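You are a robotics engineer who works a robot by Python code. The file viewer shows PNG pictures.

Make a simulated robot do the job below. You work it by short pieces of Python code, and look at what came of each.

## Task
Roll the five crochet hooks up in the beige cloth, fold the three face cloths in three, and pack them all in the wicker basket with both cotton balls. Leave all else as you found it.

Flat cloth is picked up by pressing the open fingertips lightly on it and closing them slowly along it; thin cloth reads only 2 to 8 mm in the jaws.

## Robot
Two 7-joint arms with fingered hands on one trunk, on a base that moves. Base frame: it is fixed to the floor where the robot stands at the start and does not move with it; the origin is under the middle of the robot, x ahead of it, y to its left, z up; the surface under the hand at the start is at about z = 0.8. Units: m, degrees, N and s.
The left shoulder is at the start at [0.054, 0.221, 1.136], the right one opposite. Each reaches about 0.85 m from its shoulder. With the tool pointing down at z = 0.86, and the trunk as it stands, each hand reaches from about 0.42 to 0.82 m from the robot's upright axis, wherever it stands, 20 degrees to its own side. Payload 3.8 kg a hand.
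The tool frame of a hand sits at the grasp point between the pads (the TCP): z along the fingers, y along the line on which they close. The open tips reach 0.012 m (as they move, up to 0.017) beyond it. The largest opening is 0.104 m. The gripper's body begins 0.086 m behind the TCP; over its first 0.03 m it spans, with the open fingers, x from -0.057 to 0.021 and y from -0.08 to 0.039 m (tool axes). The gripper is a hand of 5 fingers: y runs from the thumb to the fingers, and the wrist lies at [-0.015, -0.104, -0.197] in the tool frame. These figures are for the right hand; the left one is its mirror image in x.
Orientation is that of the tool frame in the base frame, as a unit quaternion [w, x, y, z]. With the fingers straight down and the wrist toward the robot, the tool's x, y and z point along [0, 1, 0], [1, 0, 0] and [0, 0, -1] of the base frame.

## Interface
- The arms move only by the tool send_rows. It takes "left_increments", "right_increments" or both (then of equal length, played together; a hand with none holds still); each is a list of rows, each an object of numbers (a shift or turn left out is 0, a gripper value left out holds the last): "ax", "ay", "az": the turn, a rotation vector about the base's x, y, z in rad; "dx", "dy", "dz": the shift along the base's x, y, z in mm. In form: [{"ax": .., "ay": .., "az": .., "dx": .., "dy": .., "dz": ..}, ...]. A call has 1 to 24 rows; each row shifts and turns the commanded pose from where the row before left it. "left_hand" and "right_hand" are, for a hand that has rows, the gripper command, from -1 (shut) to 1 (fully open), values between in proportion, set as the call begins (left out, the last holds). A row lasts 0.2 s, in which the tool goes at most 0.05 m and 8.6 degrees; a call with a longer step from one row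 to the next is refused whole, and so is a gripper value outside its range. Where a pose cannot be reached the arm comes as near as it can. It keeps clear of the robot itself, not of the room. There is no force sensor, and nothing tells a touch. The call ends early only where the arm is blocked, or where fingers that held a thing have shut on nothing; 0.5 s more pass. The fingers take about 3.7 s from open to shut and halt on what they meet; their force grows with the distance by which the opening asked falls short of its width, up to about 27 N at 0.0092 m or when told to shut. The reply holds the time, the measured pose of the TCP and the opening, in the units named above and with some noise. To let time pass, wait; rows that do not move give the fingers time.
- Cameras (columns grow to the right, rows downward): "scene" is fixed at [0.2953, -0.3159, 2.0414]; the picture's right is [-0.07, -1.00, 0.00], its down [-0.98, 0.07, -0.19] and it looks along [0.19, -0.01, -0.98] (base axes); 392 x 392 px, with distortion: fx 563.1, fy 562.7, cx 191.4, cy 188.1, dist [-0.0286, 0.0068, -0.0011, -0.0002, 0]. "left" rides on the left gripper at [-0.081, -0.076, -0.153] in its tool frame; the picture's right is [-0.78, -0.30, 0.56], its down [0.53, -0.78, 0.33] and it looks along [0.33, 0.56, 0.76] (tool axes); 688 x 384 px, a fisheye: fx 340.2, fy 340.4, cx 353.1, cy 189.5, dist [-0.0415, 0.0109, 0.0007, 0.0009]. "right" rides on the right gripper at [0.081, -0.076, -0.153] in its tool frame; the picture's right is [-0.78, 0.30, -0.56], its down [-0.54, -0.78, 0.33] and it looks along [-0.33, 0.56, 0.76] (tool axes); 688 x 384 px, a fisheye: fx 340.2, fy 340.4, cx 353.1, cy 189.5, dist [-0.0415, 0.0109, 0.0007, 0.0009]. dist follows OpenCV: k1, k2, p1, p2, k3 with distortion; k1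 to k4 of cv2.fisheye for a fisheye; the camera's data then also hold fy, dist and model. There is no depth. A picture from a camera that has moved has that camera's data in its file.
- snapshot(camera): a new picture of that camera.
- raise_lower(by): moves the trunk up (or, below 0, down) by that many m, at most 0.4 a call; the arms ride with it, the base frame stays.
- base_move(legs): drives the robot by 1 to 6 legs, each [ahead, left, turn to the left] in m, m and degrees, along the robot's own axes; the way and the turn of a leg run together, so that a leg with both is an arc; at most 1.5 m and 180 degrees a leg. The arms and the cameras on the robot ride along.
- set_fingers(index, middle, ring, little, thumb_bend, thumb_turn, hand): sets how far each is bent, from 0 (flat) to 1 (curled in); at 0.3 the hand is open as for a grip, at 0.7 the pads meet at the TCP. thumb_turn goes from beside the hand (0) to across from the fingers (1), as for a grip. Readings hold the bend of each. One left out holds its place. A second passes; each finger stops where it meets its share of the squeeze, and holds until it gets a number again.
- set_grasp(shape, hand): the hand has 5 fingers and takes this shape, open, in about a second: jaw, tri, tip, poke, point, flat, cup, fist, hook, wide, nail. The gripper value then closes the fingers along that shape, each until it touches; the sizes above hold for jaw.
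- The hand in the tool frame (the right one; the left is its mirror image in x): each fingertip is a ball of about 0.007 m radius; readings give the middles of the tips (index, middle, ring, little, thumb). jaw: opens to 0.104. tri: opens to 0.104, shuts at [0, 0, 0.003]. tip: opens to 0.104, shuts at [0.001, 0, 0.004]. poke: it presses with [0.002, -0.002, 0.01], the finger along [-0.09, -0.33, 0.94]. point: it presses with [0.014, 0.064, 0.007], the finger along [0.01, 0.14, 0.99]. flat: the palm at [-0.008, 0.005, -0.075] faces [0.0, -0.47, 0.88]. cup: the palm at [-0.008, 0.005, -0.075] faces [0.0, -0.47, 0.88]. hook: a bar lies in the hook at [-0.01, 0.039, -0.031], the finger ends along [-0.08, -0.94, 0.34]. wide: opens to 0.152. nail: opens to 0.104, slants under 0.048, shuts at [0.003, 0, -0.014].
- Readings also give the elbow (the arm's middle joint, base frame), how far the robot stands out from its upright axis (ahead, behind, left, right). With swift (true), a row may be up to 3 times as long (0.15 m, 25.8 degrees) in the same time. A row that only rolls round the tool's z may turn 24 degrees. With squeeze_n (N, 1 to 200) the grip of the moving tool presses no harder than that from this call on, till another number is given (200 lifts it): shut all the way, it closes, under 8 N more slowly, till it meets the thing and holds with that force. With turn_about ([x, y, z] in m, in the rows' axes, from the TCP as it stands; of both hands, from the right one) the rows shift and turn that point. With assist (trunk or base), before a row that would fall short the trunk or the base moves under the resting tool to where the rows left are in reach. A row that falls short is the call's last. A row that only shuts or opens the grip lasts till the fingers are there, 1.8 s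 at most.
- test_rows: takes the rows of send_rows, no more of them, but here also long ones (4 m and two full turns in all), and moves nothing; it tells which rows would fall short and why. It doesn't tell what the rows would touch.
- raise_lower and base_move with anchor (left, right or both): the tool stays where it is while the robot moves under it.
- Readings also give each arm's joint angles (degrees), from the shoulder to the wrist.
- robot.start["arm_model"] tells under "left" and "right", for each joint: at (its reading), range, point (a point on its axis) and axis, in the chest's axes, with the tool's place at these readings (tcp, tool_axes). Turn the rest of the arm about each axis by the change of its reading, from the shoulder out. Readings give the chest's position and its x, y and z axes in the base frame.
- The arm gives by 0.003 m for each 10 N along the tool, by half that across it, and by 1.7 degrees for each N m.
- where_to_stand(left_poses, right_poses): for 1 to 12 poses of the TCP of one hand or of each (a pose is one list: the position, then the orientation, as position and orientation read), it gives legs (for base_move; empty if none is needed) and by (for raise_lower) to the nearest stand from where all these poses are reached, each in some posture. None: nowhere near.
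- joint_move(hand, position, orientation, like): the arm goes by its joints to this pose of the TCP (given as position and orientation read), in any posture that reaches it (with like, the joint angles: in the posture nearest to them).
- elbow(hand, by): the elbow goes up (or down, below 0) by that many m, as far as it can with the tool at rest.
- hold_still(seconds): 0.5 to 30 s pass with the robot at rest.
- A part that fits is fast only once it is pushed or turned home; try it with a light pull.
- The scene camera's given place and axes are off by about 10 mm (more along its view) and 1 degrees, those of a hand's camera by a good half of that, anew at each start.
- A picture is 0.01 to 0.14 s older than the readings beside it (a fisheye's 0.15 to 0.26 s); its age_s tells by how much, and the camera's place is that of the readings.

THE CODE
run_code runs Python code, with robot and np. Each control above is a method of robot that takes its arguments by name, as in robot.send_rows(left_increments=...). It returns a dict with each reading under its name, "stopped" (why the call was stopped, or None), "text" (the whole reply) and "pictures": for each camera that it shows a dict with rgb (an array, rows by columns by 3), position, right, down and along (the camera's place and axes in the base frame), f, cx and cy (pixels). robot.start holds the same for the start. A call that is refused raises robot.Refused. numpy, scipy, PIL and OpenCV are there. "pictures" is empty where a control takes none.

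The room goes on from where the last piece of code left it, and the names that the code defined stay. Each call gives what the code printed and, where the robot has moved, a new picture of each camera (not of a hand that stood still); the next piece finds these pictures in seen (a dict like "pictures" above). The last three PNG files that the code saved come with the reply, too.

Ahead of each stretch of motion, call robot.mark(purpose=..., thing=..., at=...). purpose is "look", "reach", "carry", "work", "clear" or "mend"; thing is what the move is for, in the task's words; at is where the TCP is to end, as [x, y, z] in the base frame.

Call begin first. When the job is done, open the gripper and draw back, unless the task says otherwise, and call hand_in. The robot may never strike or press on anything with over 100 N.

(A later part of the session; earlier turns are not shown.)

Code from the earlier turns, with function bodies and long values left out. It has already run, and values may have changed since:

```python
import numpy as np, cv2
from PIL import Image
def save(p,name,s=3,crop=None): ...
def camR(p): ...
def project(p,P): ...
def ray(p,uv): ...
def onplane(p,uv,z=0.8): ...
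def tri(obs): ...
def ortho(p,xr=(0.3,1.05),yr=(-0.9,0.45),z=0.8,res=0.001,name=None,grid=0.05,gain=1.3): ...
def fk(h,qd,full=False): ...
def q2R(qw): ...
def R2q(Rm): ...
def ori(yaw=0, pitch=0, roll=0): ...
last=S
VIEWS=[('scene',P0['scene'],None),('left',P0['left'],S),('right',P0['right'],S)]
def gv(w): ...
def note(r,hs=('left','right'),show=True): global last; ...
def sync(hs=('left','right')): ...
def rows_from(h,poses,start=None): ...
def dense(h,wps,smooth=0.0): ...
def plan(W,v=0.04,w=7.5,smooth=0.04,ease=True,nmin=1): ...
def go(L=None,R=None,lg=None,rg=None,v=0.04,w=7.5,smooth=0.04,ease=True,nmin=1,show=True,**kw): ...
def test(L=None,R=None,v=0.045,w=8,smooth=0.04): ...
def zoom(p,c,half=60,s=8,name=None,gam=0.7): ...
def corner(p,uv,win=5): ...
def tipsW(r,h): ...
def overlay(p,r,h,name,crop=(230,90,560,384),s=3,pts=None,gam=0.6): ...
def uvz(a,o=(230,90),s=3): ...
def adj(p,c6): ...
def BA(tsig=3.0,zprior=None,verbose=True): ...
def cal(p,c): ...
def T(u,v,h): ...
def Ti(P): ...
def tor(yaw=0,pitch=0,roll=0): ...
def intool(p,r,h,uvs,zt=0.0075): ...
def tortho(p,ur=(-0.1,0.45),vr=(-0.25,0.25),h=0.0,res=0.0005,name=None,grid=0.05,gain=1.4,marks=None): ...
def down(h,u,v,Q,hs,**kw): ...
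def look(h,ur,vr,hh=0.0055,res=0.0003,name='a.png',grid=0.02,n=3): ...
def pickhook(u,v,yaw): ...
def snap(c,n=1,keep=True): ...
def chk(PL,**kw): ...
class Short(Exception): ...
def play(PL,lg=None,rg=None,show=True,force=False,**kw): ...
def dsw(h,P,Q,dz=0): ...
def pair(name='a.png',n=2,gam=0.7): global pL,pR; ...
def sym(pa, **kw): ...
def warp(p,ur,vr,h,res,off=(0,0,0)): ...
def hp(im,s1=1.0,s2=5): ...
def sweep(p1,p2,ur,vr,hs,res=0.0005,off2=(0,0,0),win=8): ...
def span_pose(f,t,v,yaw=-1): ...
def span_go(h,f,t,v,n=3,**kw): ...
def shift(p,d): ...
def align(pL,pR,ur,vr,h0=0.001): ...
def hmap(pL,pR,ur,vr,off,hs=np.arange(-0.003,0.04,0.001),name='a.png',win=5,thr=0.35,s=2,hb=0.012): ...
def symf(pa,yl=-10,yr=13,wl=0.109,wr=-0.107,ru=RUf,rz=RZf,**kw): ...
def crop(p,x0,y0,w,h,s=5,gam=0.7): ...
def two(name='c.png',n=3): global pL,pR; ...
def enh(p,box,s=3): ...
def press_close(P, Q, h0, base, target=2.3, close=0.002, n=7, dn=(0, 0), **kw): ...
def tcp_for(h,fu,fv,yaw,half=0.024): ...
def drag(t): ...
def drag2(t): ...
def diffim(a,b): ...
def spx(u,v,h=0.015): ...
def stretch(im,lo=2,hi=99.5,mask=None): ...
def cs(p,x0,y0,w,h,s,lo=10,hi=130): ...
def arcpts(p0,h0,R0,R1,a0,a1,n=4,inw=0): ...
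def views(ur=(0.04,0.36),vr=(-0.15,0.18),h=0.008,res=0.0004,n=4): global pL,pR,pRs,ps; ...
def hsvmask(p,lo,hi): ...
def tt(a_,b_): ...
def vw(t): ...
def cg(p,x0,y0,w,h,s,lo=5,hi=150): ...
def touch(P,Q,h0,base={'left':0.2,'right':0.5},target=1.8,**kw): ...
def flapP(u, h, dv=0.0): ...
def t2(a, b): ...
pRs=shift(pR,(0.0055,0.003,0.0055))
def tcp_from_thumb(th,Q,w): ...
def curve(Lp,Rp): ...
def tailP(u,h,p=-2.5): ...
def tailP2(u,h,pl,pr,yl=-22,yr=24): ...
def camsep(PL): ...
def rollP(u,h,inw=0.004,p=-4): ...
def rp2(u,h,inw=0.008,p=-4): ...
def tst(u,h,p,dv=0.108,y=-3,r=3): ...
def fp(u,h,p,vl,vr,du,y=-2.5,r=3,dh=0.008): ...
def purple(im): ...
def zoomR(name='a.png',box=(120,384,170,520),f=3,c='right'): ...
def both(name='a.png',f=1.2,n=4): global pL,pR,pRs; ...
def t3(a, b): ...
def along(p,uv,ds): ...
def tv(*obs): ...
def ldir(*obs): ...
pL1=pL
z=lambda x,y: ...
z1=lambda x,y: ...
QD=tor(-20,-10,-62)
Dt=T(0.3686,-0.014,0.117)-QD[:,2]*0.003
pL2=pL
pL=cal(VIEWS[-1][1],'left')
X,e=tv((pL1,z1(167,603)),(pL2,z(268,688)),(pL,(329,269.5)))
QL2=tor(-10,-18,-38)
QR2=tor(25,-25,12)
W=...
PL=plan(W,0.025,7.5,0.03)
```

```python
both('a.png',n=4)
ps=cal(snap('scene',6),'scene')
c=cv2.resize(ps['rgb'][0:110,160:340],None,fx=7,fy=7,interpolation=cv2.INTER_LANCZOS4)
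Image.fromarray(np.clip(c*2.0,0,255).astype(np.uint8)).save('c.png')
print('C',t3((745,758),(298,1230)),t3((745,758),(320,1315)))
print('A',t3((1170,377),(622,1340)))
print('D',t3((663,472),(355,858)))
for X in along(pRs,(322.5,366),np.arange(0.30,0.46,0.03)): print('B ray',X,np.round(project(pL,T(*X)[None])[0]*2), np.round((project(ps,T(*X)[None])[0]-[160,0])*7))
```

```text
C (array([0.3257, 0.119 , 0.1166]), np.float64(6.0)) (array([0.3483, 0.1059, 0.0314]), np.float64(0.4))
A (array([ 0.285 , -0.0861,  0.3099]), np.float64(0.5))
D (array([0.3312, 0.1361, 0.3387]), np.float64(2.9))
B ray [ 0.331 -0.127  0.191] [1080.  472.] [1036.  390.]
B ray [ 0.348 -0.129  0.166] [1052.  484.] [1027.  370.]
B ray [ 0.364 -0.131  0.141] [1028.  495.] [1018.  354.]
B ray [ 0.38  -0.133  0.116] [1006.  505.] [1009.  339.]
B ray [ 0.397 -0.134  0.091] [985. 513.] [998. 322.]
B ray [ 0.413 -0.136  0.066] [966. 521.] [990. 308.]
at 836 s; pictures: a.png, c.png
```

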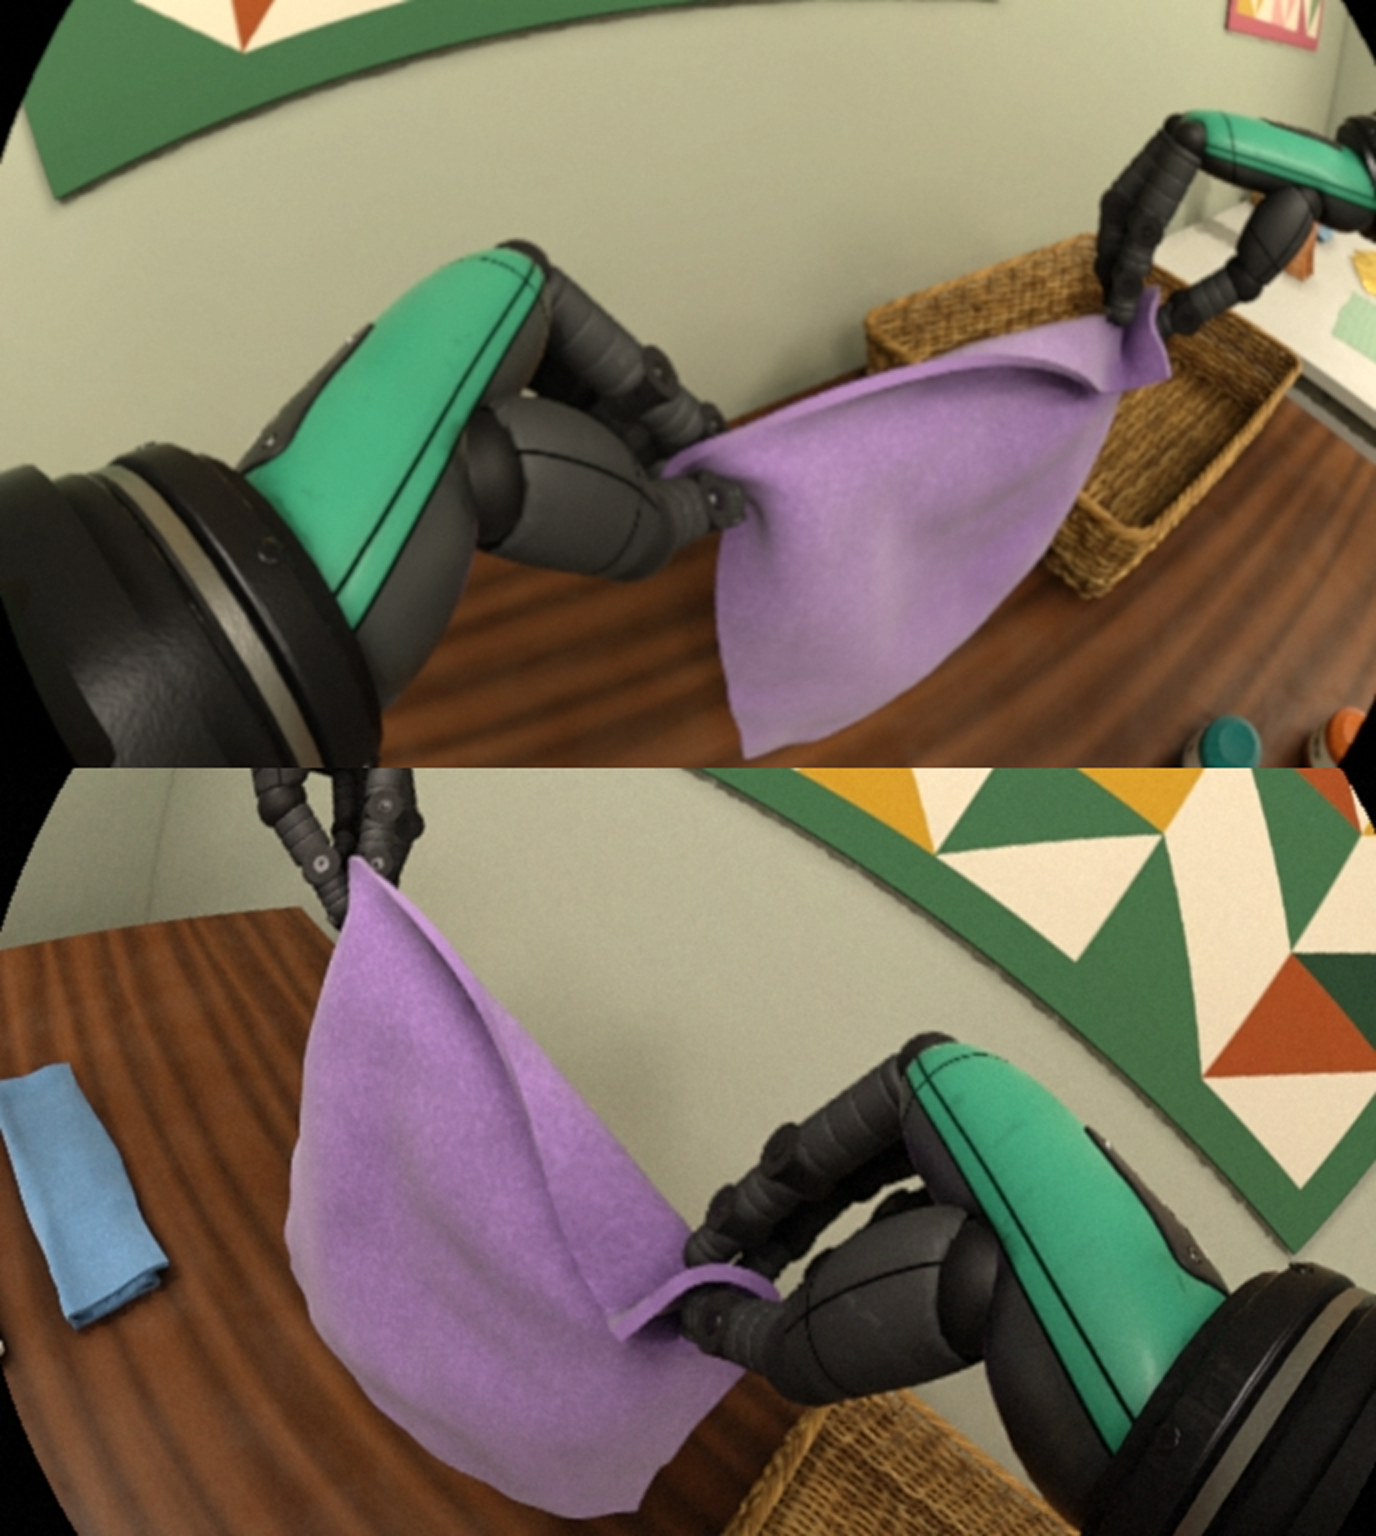

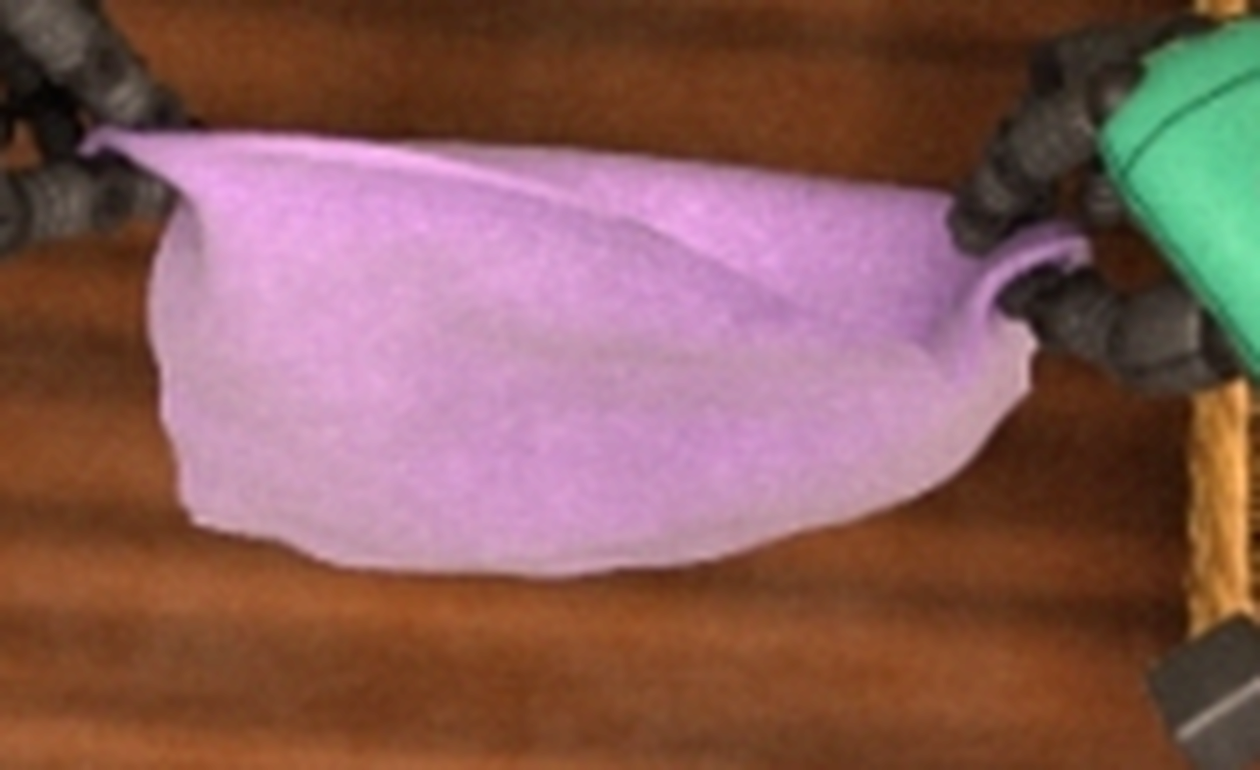

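```python
W={'left':[(T(0.22,0.125,0.315),tor(-10,-18,-36)),(T(0.175,0.125,0.280),tor(-10,-16,-34)),(T(0.275,0.125,0.19),tor(-8,-12,-30)),(T(0.375,0.125,0.10),tor(-8,-8,-26)),(T(0.44,0.125,0.034),tor(-8,-8,-22))],
   'right':[(T(0.215,-0.092,0.26),tor(25,-22,12)),(T(0.17,-0.090,0.20),tor(25,-18,12)),(T(0.27,-0.090,0.11),tor(25,-12,10)),(T(0.352,-0.090,0.036),tor(25,-8,8)),(T(0.365,-0.090,0.020),tor(25,-6,6))]}
PL=plan(W,0.022,7.5,0.025); print(len(PL['left']),chk(PL),camsep(PL).min(),np.round([np.linalg.norm(a[0]-b[0]-[0.005,0.003,0.007]) for a,b in zip(PL['left'],PL['right'])],3))
robot.mark(purpose='work',thing='purple face cloth',at=T(0.44,0.125,0.034).tolist())
try: play(PL)
except Short: pass
views((0.10,0.50),(-0.2,0.2),0.008,0.0005); print(last['left_fingertips'],last['right_fingertips'])
```

```text
26 True 0.211 [0.216 0.216 0.217 0.217 0.218 0.219 0.22  0.222 0.223 0.224 0.224 0.224
 0.224 0.224 0.224 0.223 0.222 0.221 0.221 0.22  0.219 0.218 0.218 0.219
 0.221 0.223]
left t 841.5 p [ 0.864  -0.3414  0.8364] err mm [ 0.2 -0.3  0.4] rot [-0.   0.3 -0.3] w 0.0 q [83.9, 13.6, -82.7, 26.8, 106.0, -33.7, -4.9]
right t 841.5 p [ 0.7617 -0.5443  0.8222] err mm [ 1.  -0.2  0.2] rot [ 0.  -0.3 -0.2] w 0.0 q [75.3, 29.4, -72.6, 64.0, 68.7, -42.2, 9.6]
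[[-0.0058, 0.0061, 0.0053], [0.0118, 0.002, 0.003], [0.0285, 0.0006, 0.0003], [0.0433, 0.0018, -0.013], [0.0009, -0.0036, 0.0028]] [[0.0064, 0.0044, 0.0041], [-0.0119, 0.0061, 0.0037], [-0.0281, 0.0001, 0.0006], [-0.042, 0.0012, -0.0123], [0.0003, -0.0124, 0.0029]]
at 842 s; pictures: scene, right, left, a.png, b.png, c.png
```

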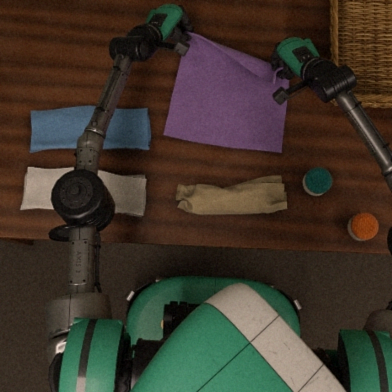

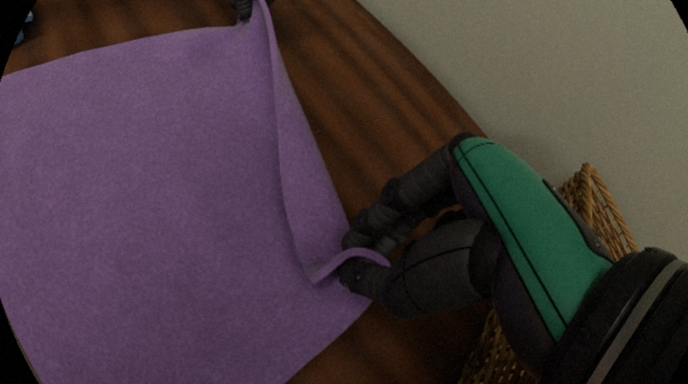

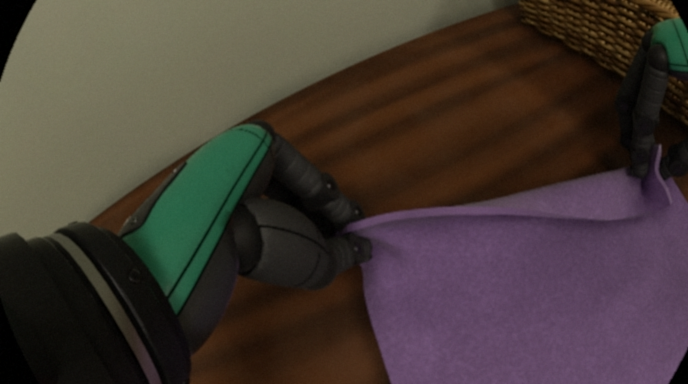

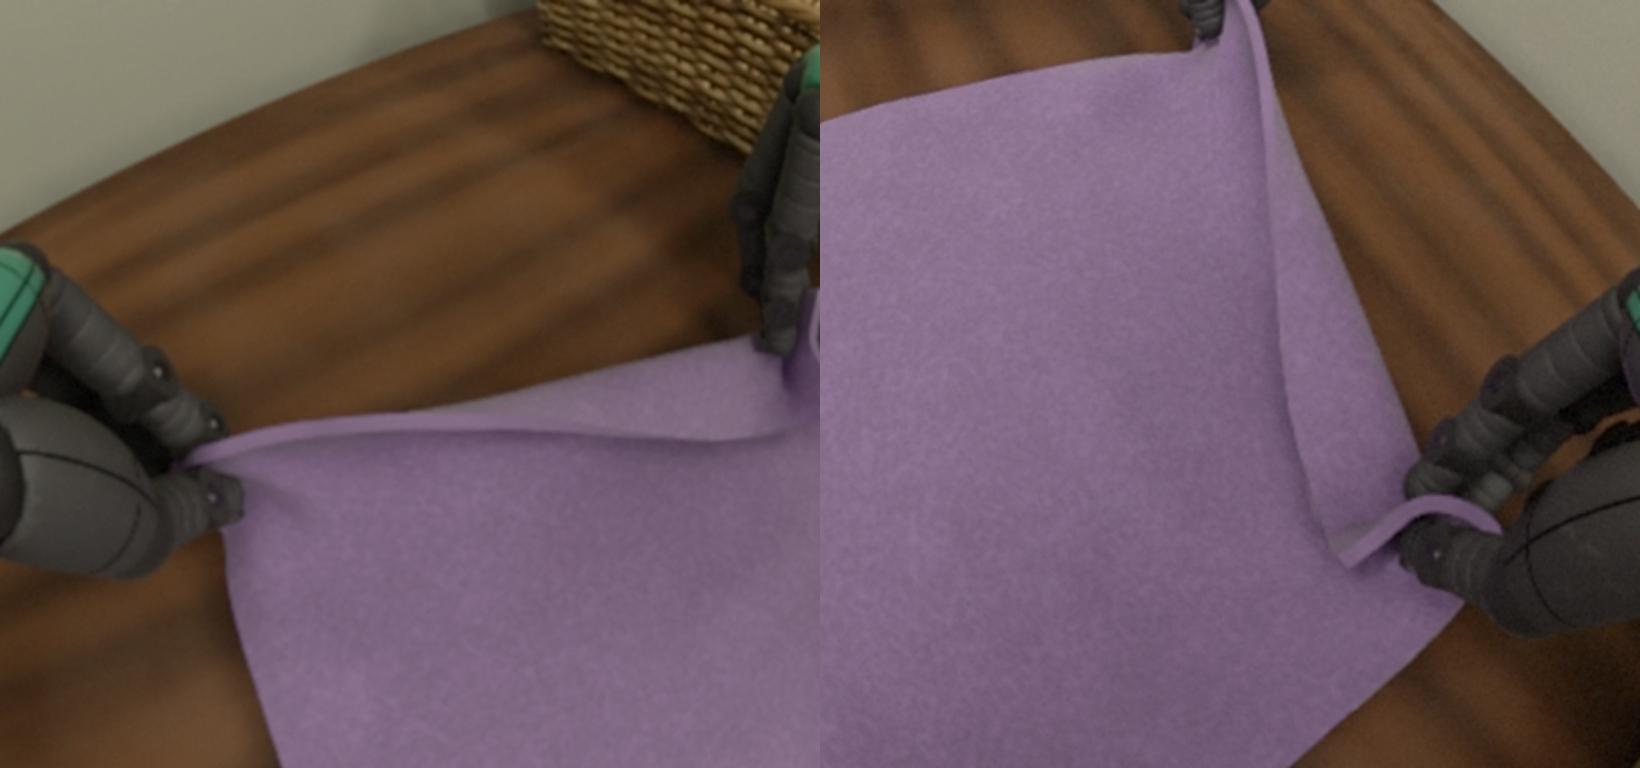

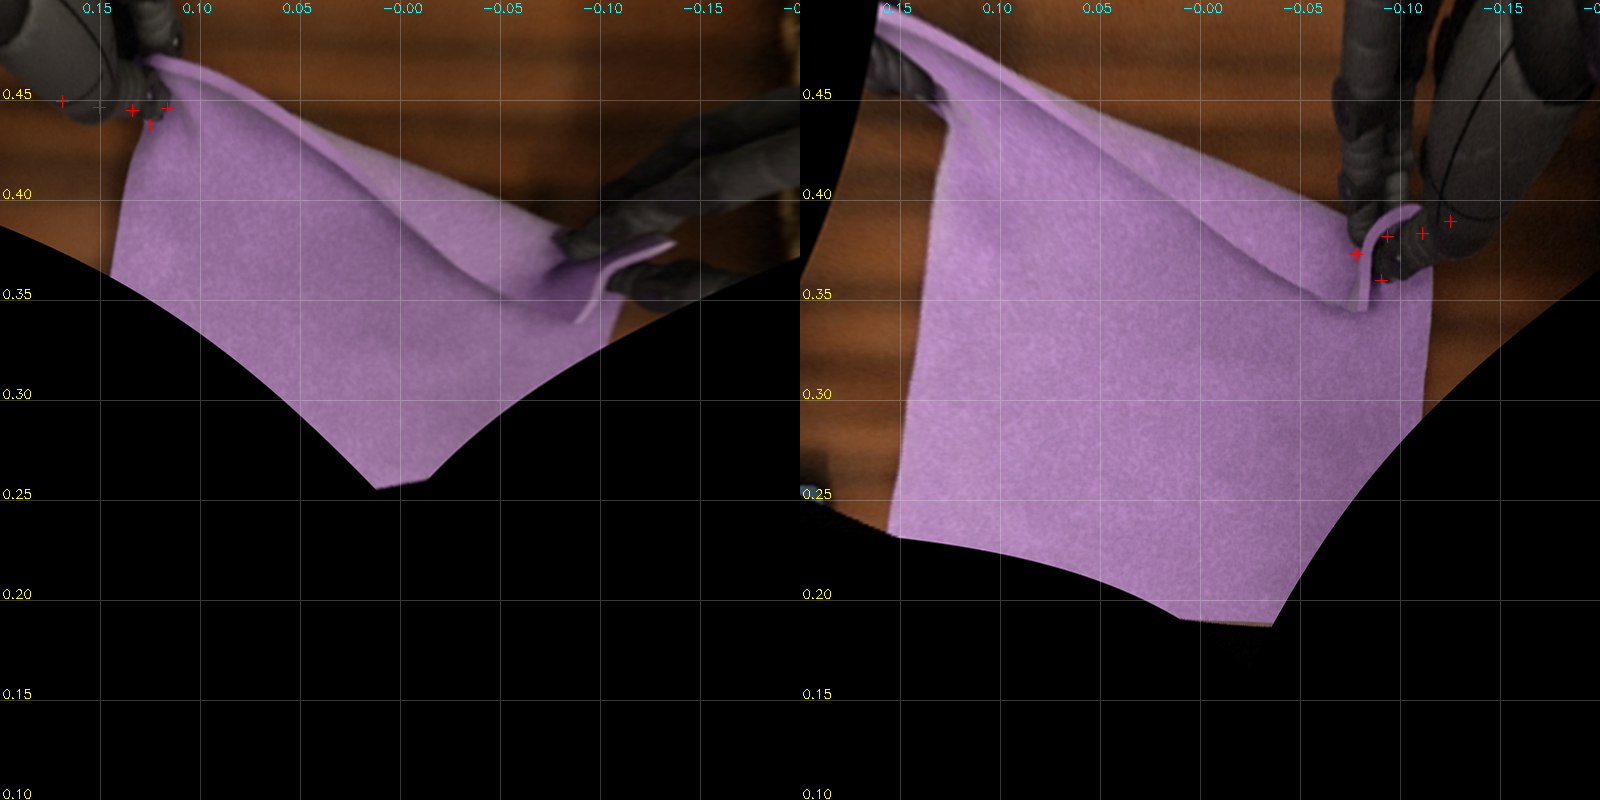

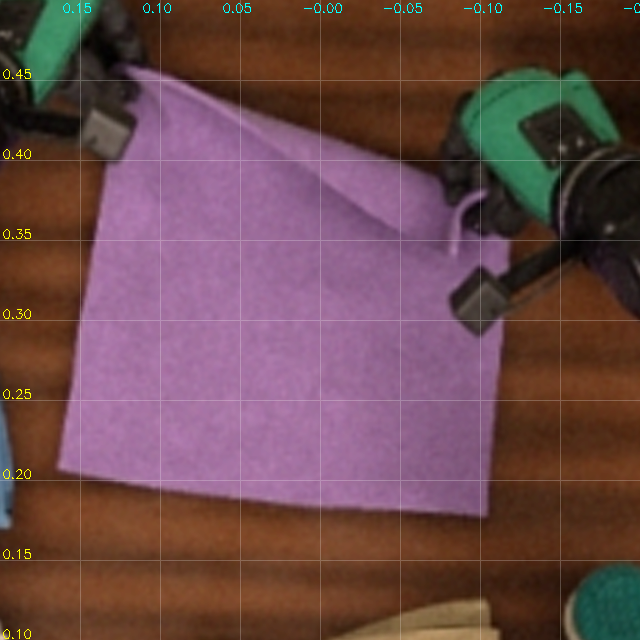

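```python
th0=Ti(tipsW(last,'right')[4]); print(th0)
Qa=tor(15,-18,6)
robot.mark(purpose='work',thing='purple face cloth, folded corner',at=T(0.45,-0.09,0.04).tolist())
P1=T(*tcp_from_thumb((th0[0]+0.004,th0[1],th0[2]+0.003),Qa,0.05))
try: go(R=[(P1,Qa)],rg=gv(0.05),nmin=8)
except Short: pass
views((0.25,0.55),(-0.2,0.2),0.008,0.0005)
```

```text
[ 0.35491569 -0.09456383  0.01600052]
right t 843.5 p [ 0.7842 -0.5446  0.8345] err mm [ 0.9 -0.2  0.8] rot [ 0.1 -0.3 -0.1] w 0.0489 q [71.9, 31.8, -72.7, 71.1, 42.8, -33.0, 37.7]
at 845 s; pictures: scene, right, a.png, b.png, c.png
```

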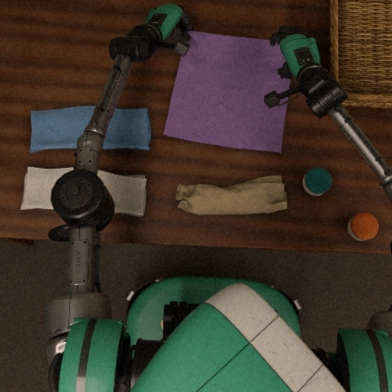

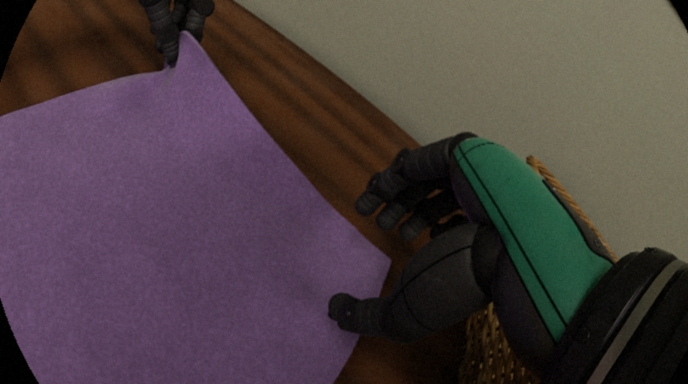

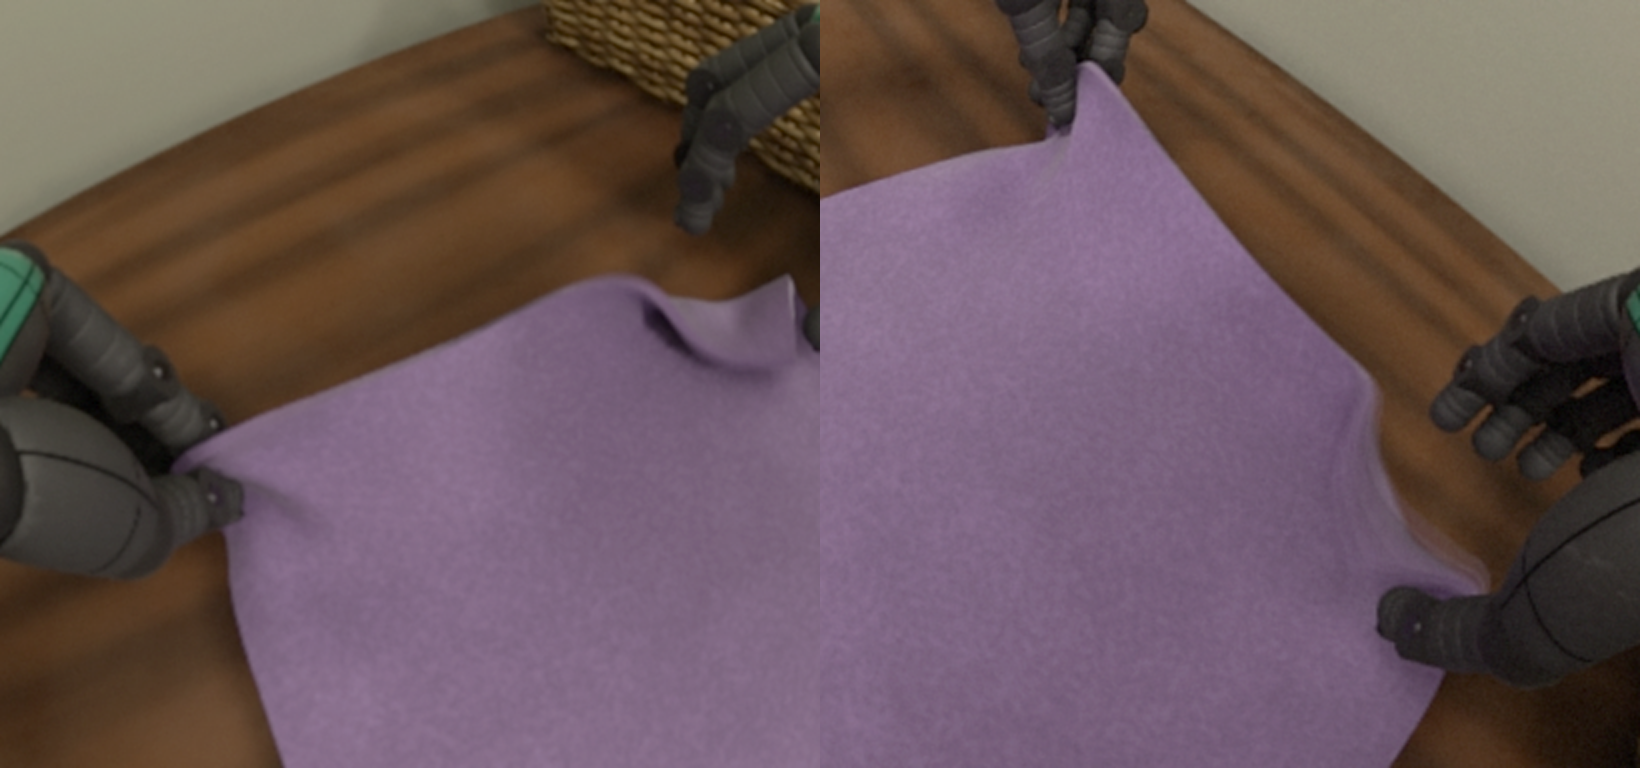

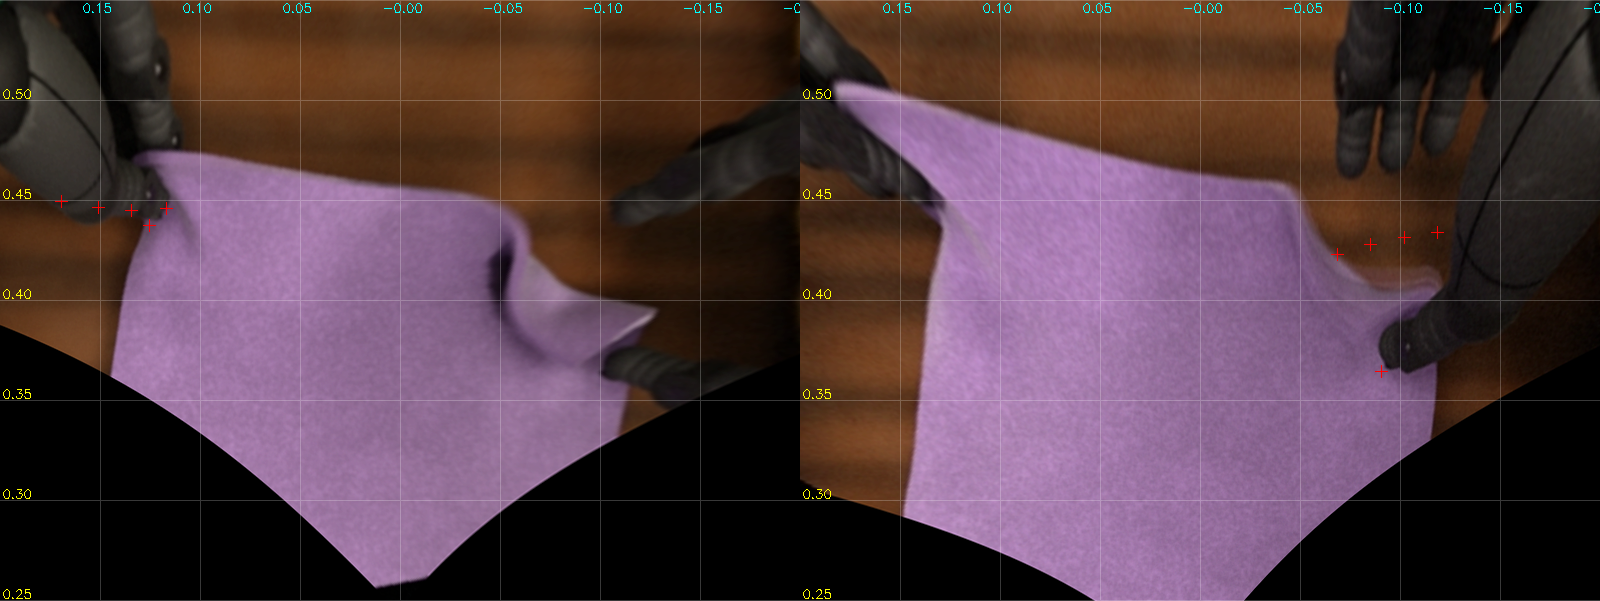

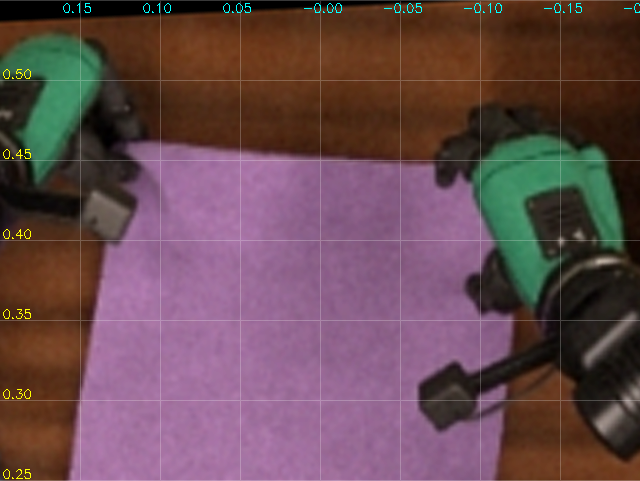

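```python
robot.mark(purpose='clear',thing='purple face cloth',at=T(0.40,0.12,0.06).tolist())
try: go(L=[(T(0.452,0.122,0.042),tor(-8,-14,-20))],lg=gv(0.045),nmin=7,show=False)
except Short: pass
QLp=tor(-5.5,-2.5,-3); QRp=tor(-5.5,-2.5,3)
go(L=[(T(0.445,0.122,0.068),tor(-8,-13,-18)),(T(0.385,0.115,0.06),QLp)],R=[(T(0.375,-0.093,0.052),tor(8,-12,5)),(T(0.355,-0.10,0.052),QRp)],v=0.025,smooth=0.02,rg=gv(0.034))
robot.hold_still(seconds=0.5) if False else None
views((0.15,0.52),(-0.2,0.2),0.006,0.0005)
```

```text
left t 847.8 p [ 0.8082 -0.3435  0.8617] err mm [ 0.3  0.1 -0.3] rot [ 0.   0.  -0.1] w 0.0451 q [102.7, 21.8, -113.6, 61.9, 76.6, -39.7, 48.7]
right t 847.8 p [ 0.7495 -0.5531  0.8548] err mm [ 0.1 -0.4  0.8] rot [ 0.  -0.3  0.1] w 0.0343 q [76.5, 28.0, -71.2, 74.8, 39.2, -64.9, 55.9]
at 848 s; pictures: scene, right, left, a.png, b.png, c.png
```

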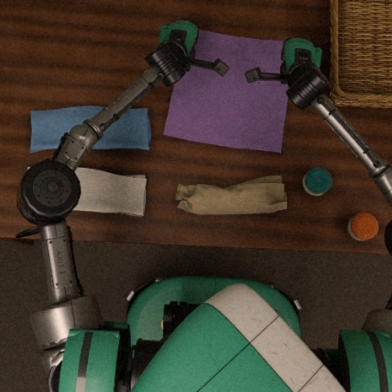

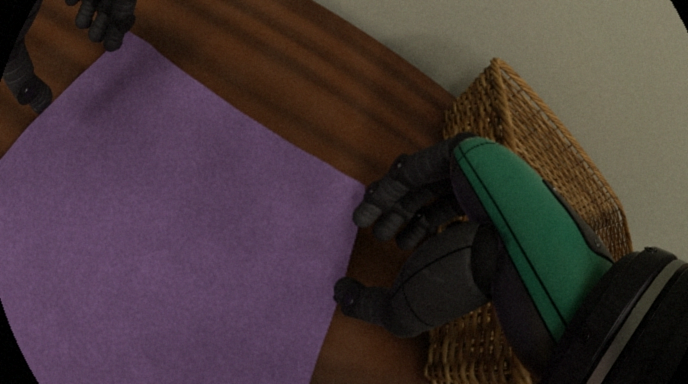

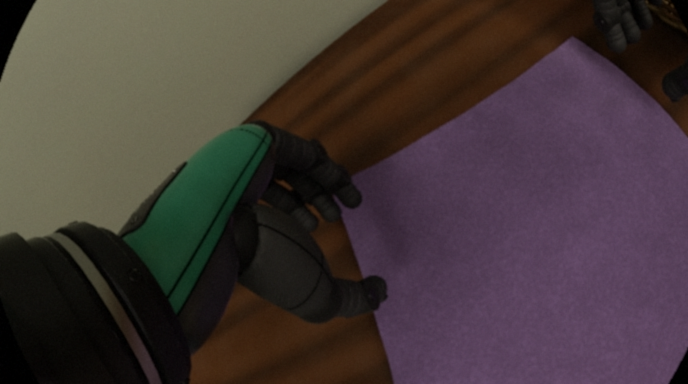

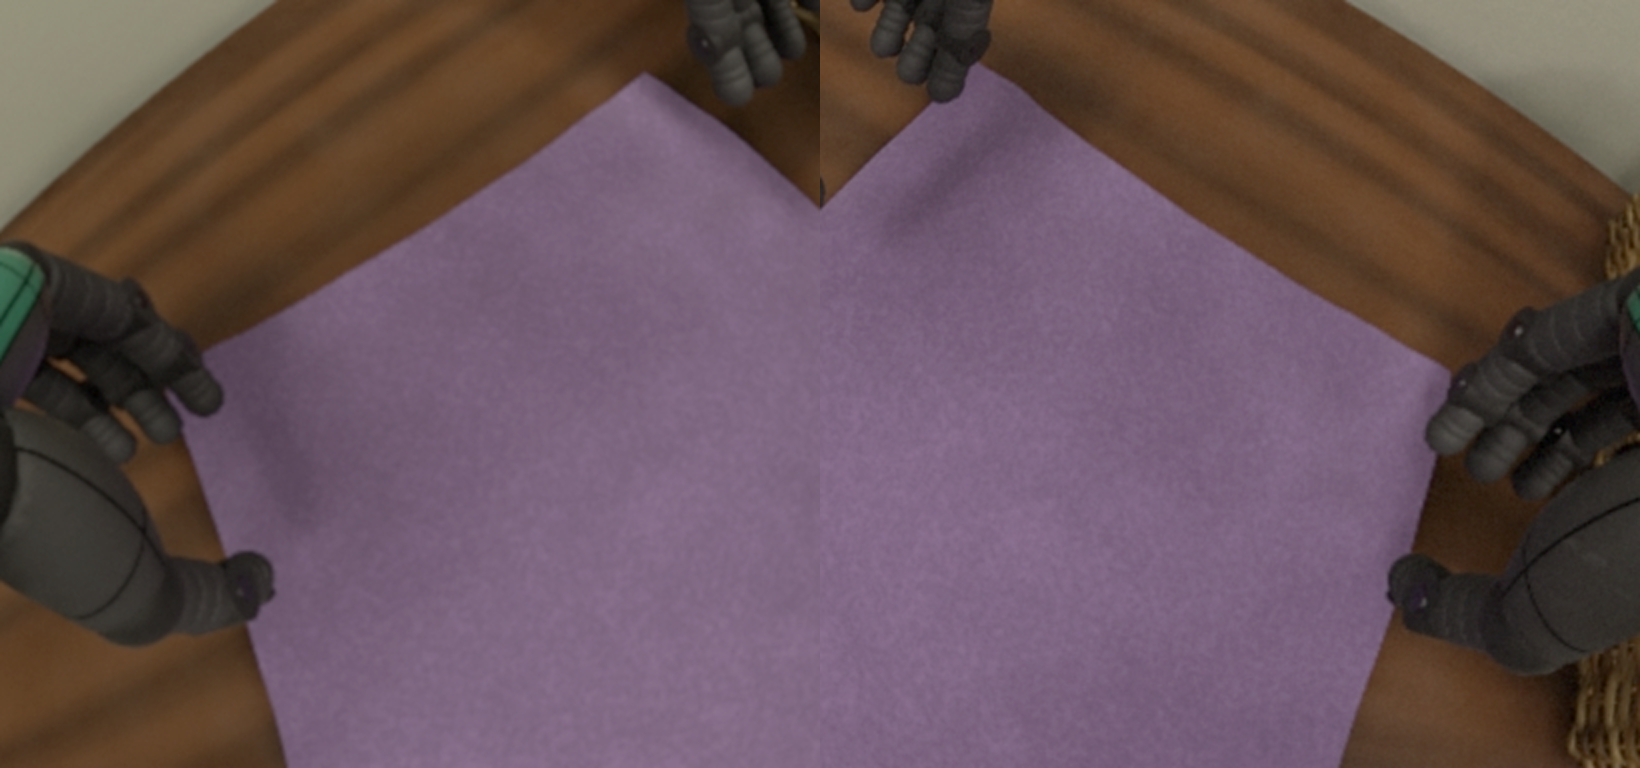

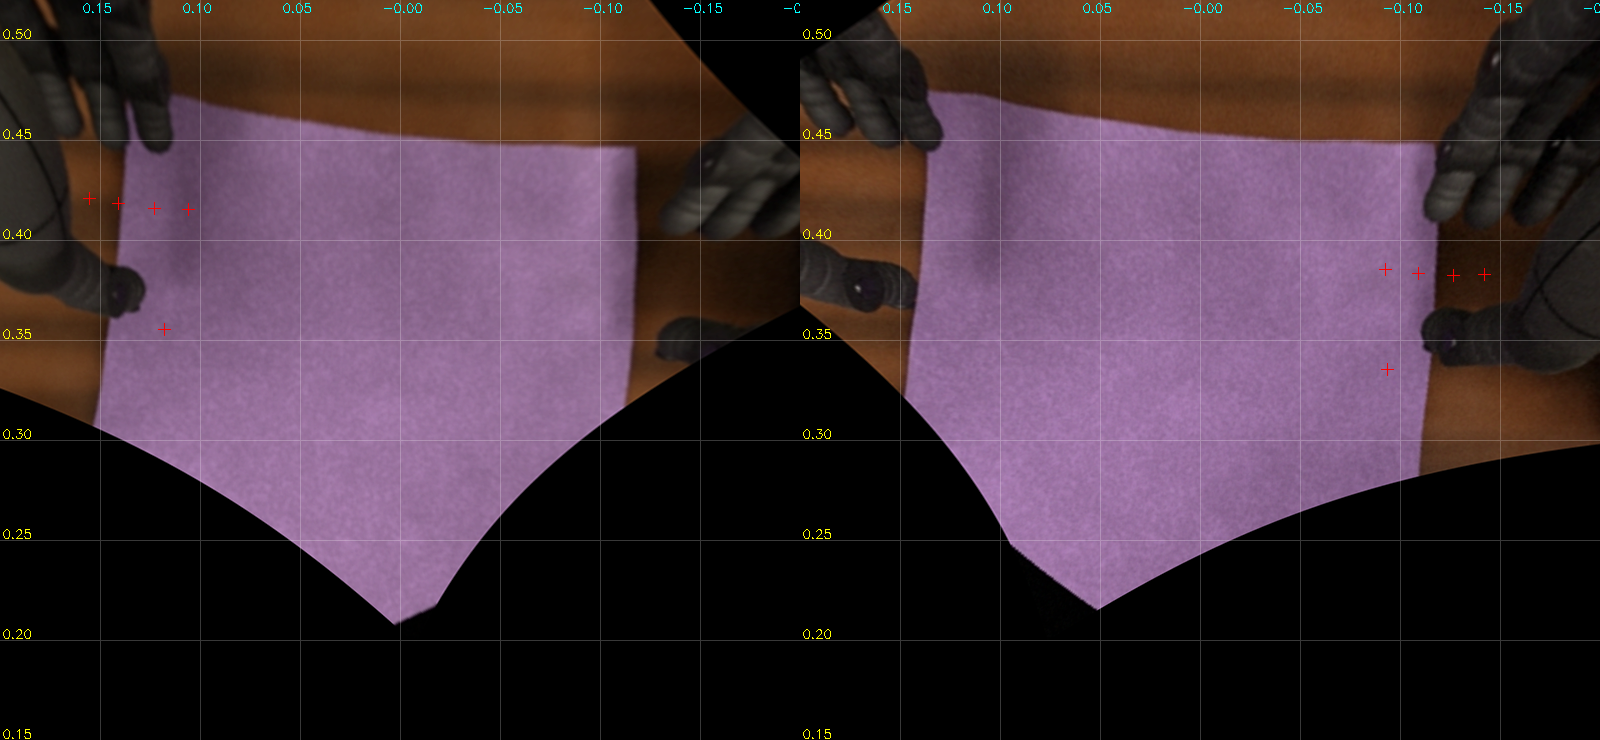

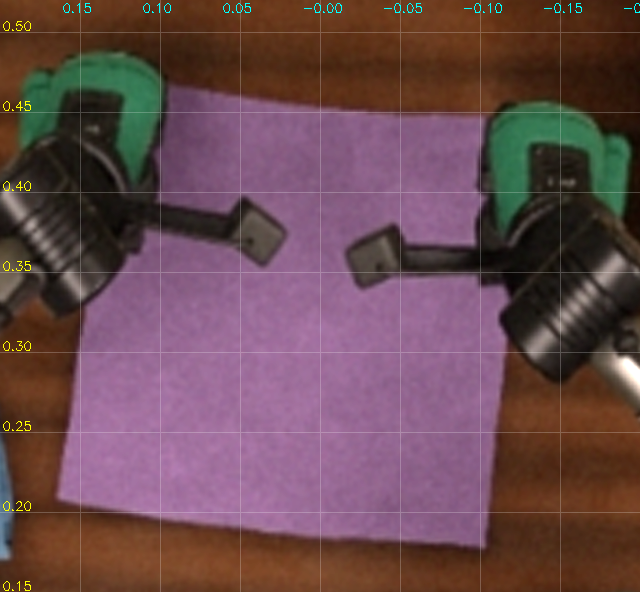

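```python
Pp={'left':(0.384,0.119),'right':(0.354,-0.097)}
robot.mark(purpose='reach',thing='purple face cloth',at=T(0.384,0.119,0.013).tolist())
go(L=[(T(*Pp['left'],0.024),QLp)],R=[(T(*Pp['right'],0.015),QRp)],v=0.02,lg=gv(0.034),nmin=4)
print(last['left_fingertips'],last['right_fingertips'])
press_close(Pp,{'left':QLp,'right':QRp},{'left':0.0132,'right':0.003},{'left':0.0,'right':0.4},target=2.4,close=0.002,n=7)
views((0.15,0.52),(-0.2,0.2),0.006,0.0005)
```

```text
left t 848.9 p [ 0.8081 -0.34    0.8253] err mm [ 0.6 -0.5 -0.7] rot [ 0.2  0.2 -0.1] w 0.0335 q [98.8, 21.0, -113.8, 59.6, 74.1, -36.8, 49.5]
right t 848.9 p [ 0.7494 -0.5491  0.8179] err mm [0.6 0.5 0.9] rot [ 0.  -0.3 -0.2] w 0.0343 q [73.5, 26.4, -72.1, 72.0, 36.2, -61.6, 57.4]
[[-0.0057, 0.0237, 0.0046], [0.0102, 0.0238, 0.0041], [0.0286, 0.0244, 0.0], [0.0421, 0.0275, -0.0111], [-0.0004, -0.024, 0.0035]] [[0.006, 0.0242, 0.0036], [-0.0105, 0.0239, 0.0046], [-0.0277, 0.0248, 0.0012], [-0.0424, 0.0273, -0.0123], [0.0003, -0.0251, 0.0026]]
press {'left': np.float64(3.5), 'right': np.float64(2.0)} {'left': 0.0132, 'right': 0.003}
left t 851.5 p [ 0.8079 -0.3399  0.8198] err mm [ 0.4 -0.4  3.5] rot [ 0.  -0.1 -0.1] w 0.0 q [97.9, 20.7, -113.7, 58.9, 73.5, -36.2, 49.7]
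right t 851.5 p [ 0.7484 -0.549   0.8072] err mm [-0.4  0.6  2.6] rot [ 0.  -0.3 -0.2] w 0.0 q [72.5, 25.9, -72.2, 71.0, 35.4, -60.4, 57.7]
left [[-0.0072, 0.0047, 0.006], [0.0108, 0.0053, 0.0047], [0.0282, -0.0003, 0.0014], [0.0431, 0.0014, -0.0117], [0.0003, -0.0122, 0.0052]]
right [[0.0061, -0.003, 0.0021], [-0.0108, 0.0022, 0.0035], [-0.0279, -0.0002, 0.0], [-0.0427, 0.0019, -0.0118], [-0.0007, -0.0102, 0.0036]]
at 852 s; pictures: scene, right, left, a.png, b.png, c.png
```

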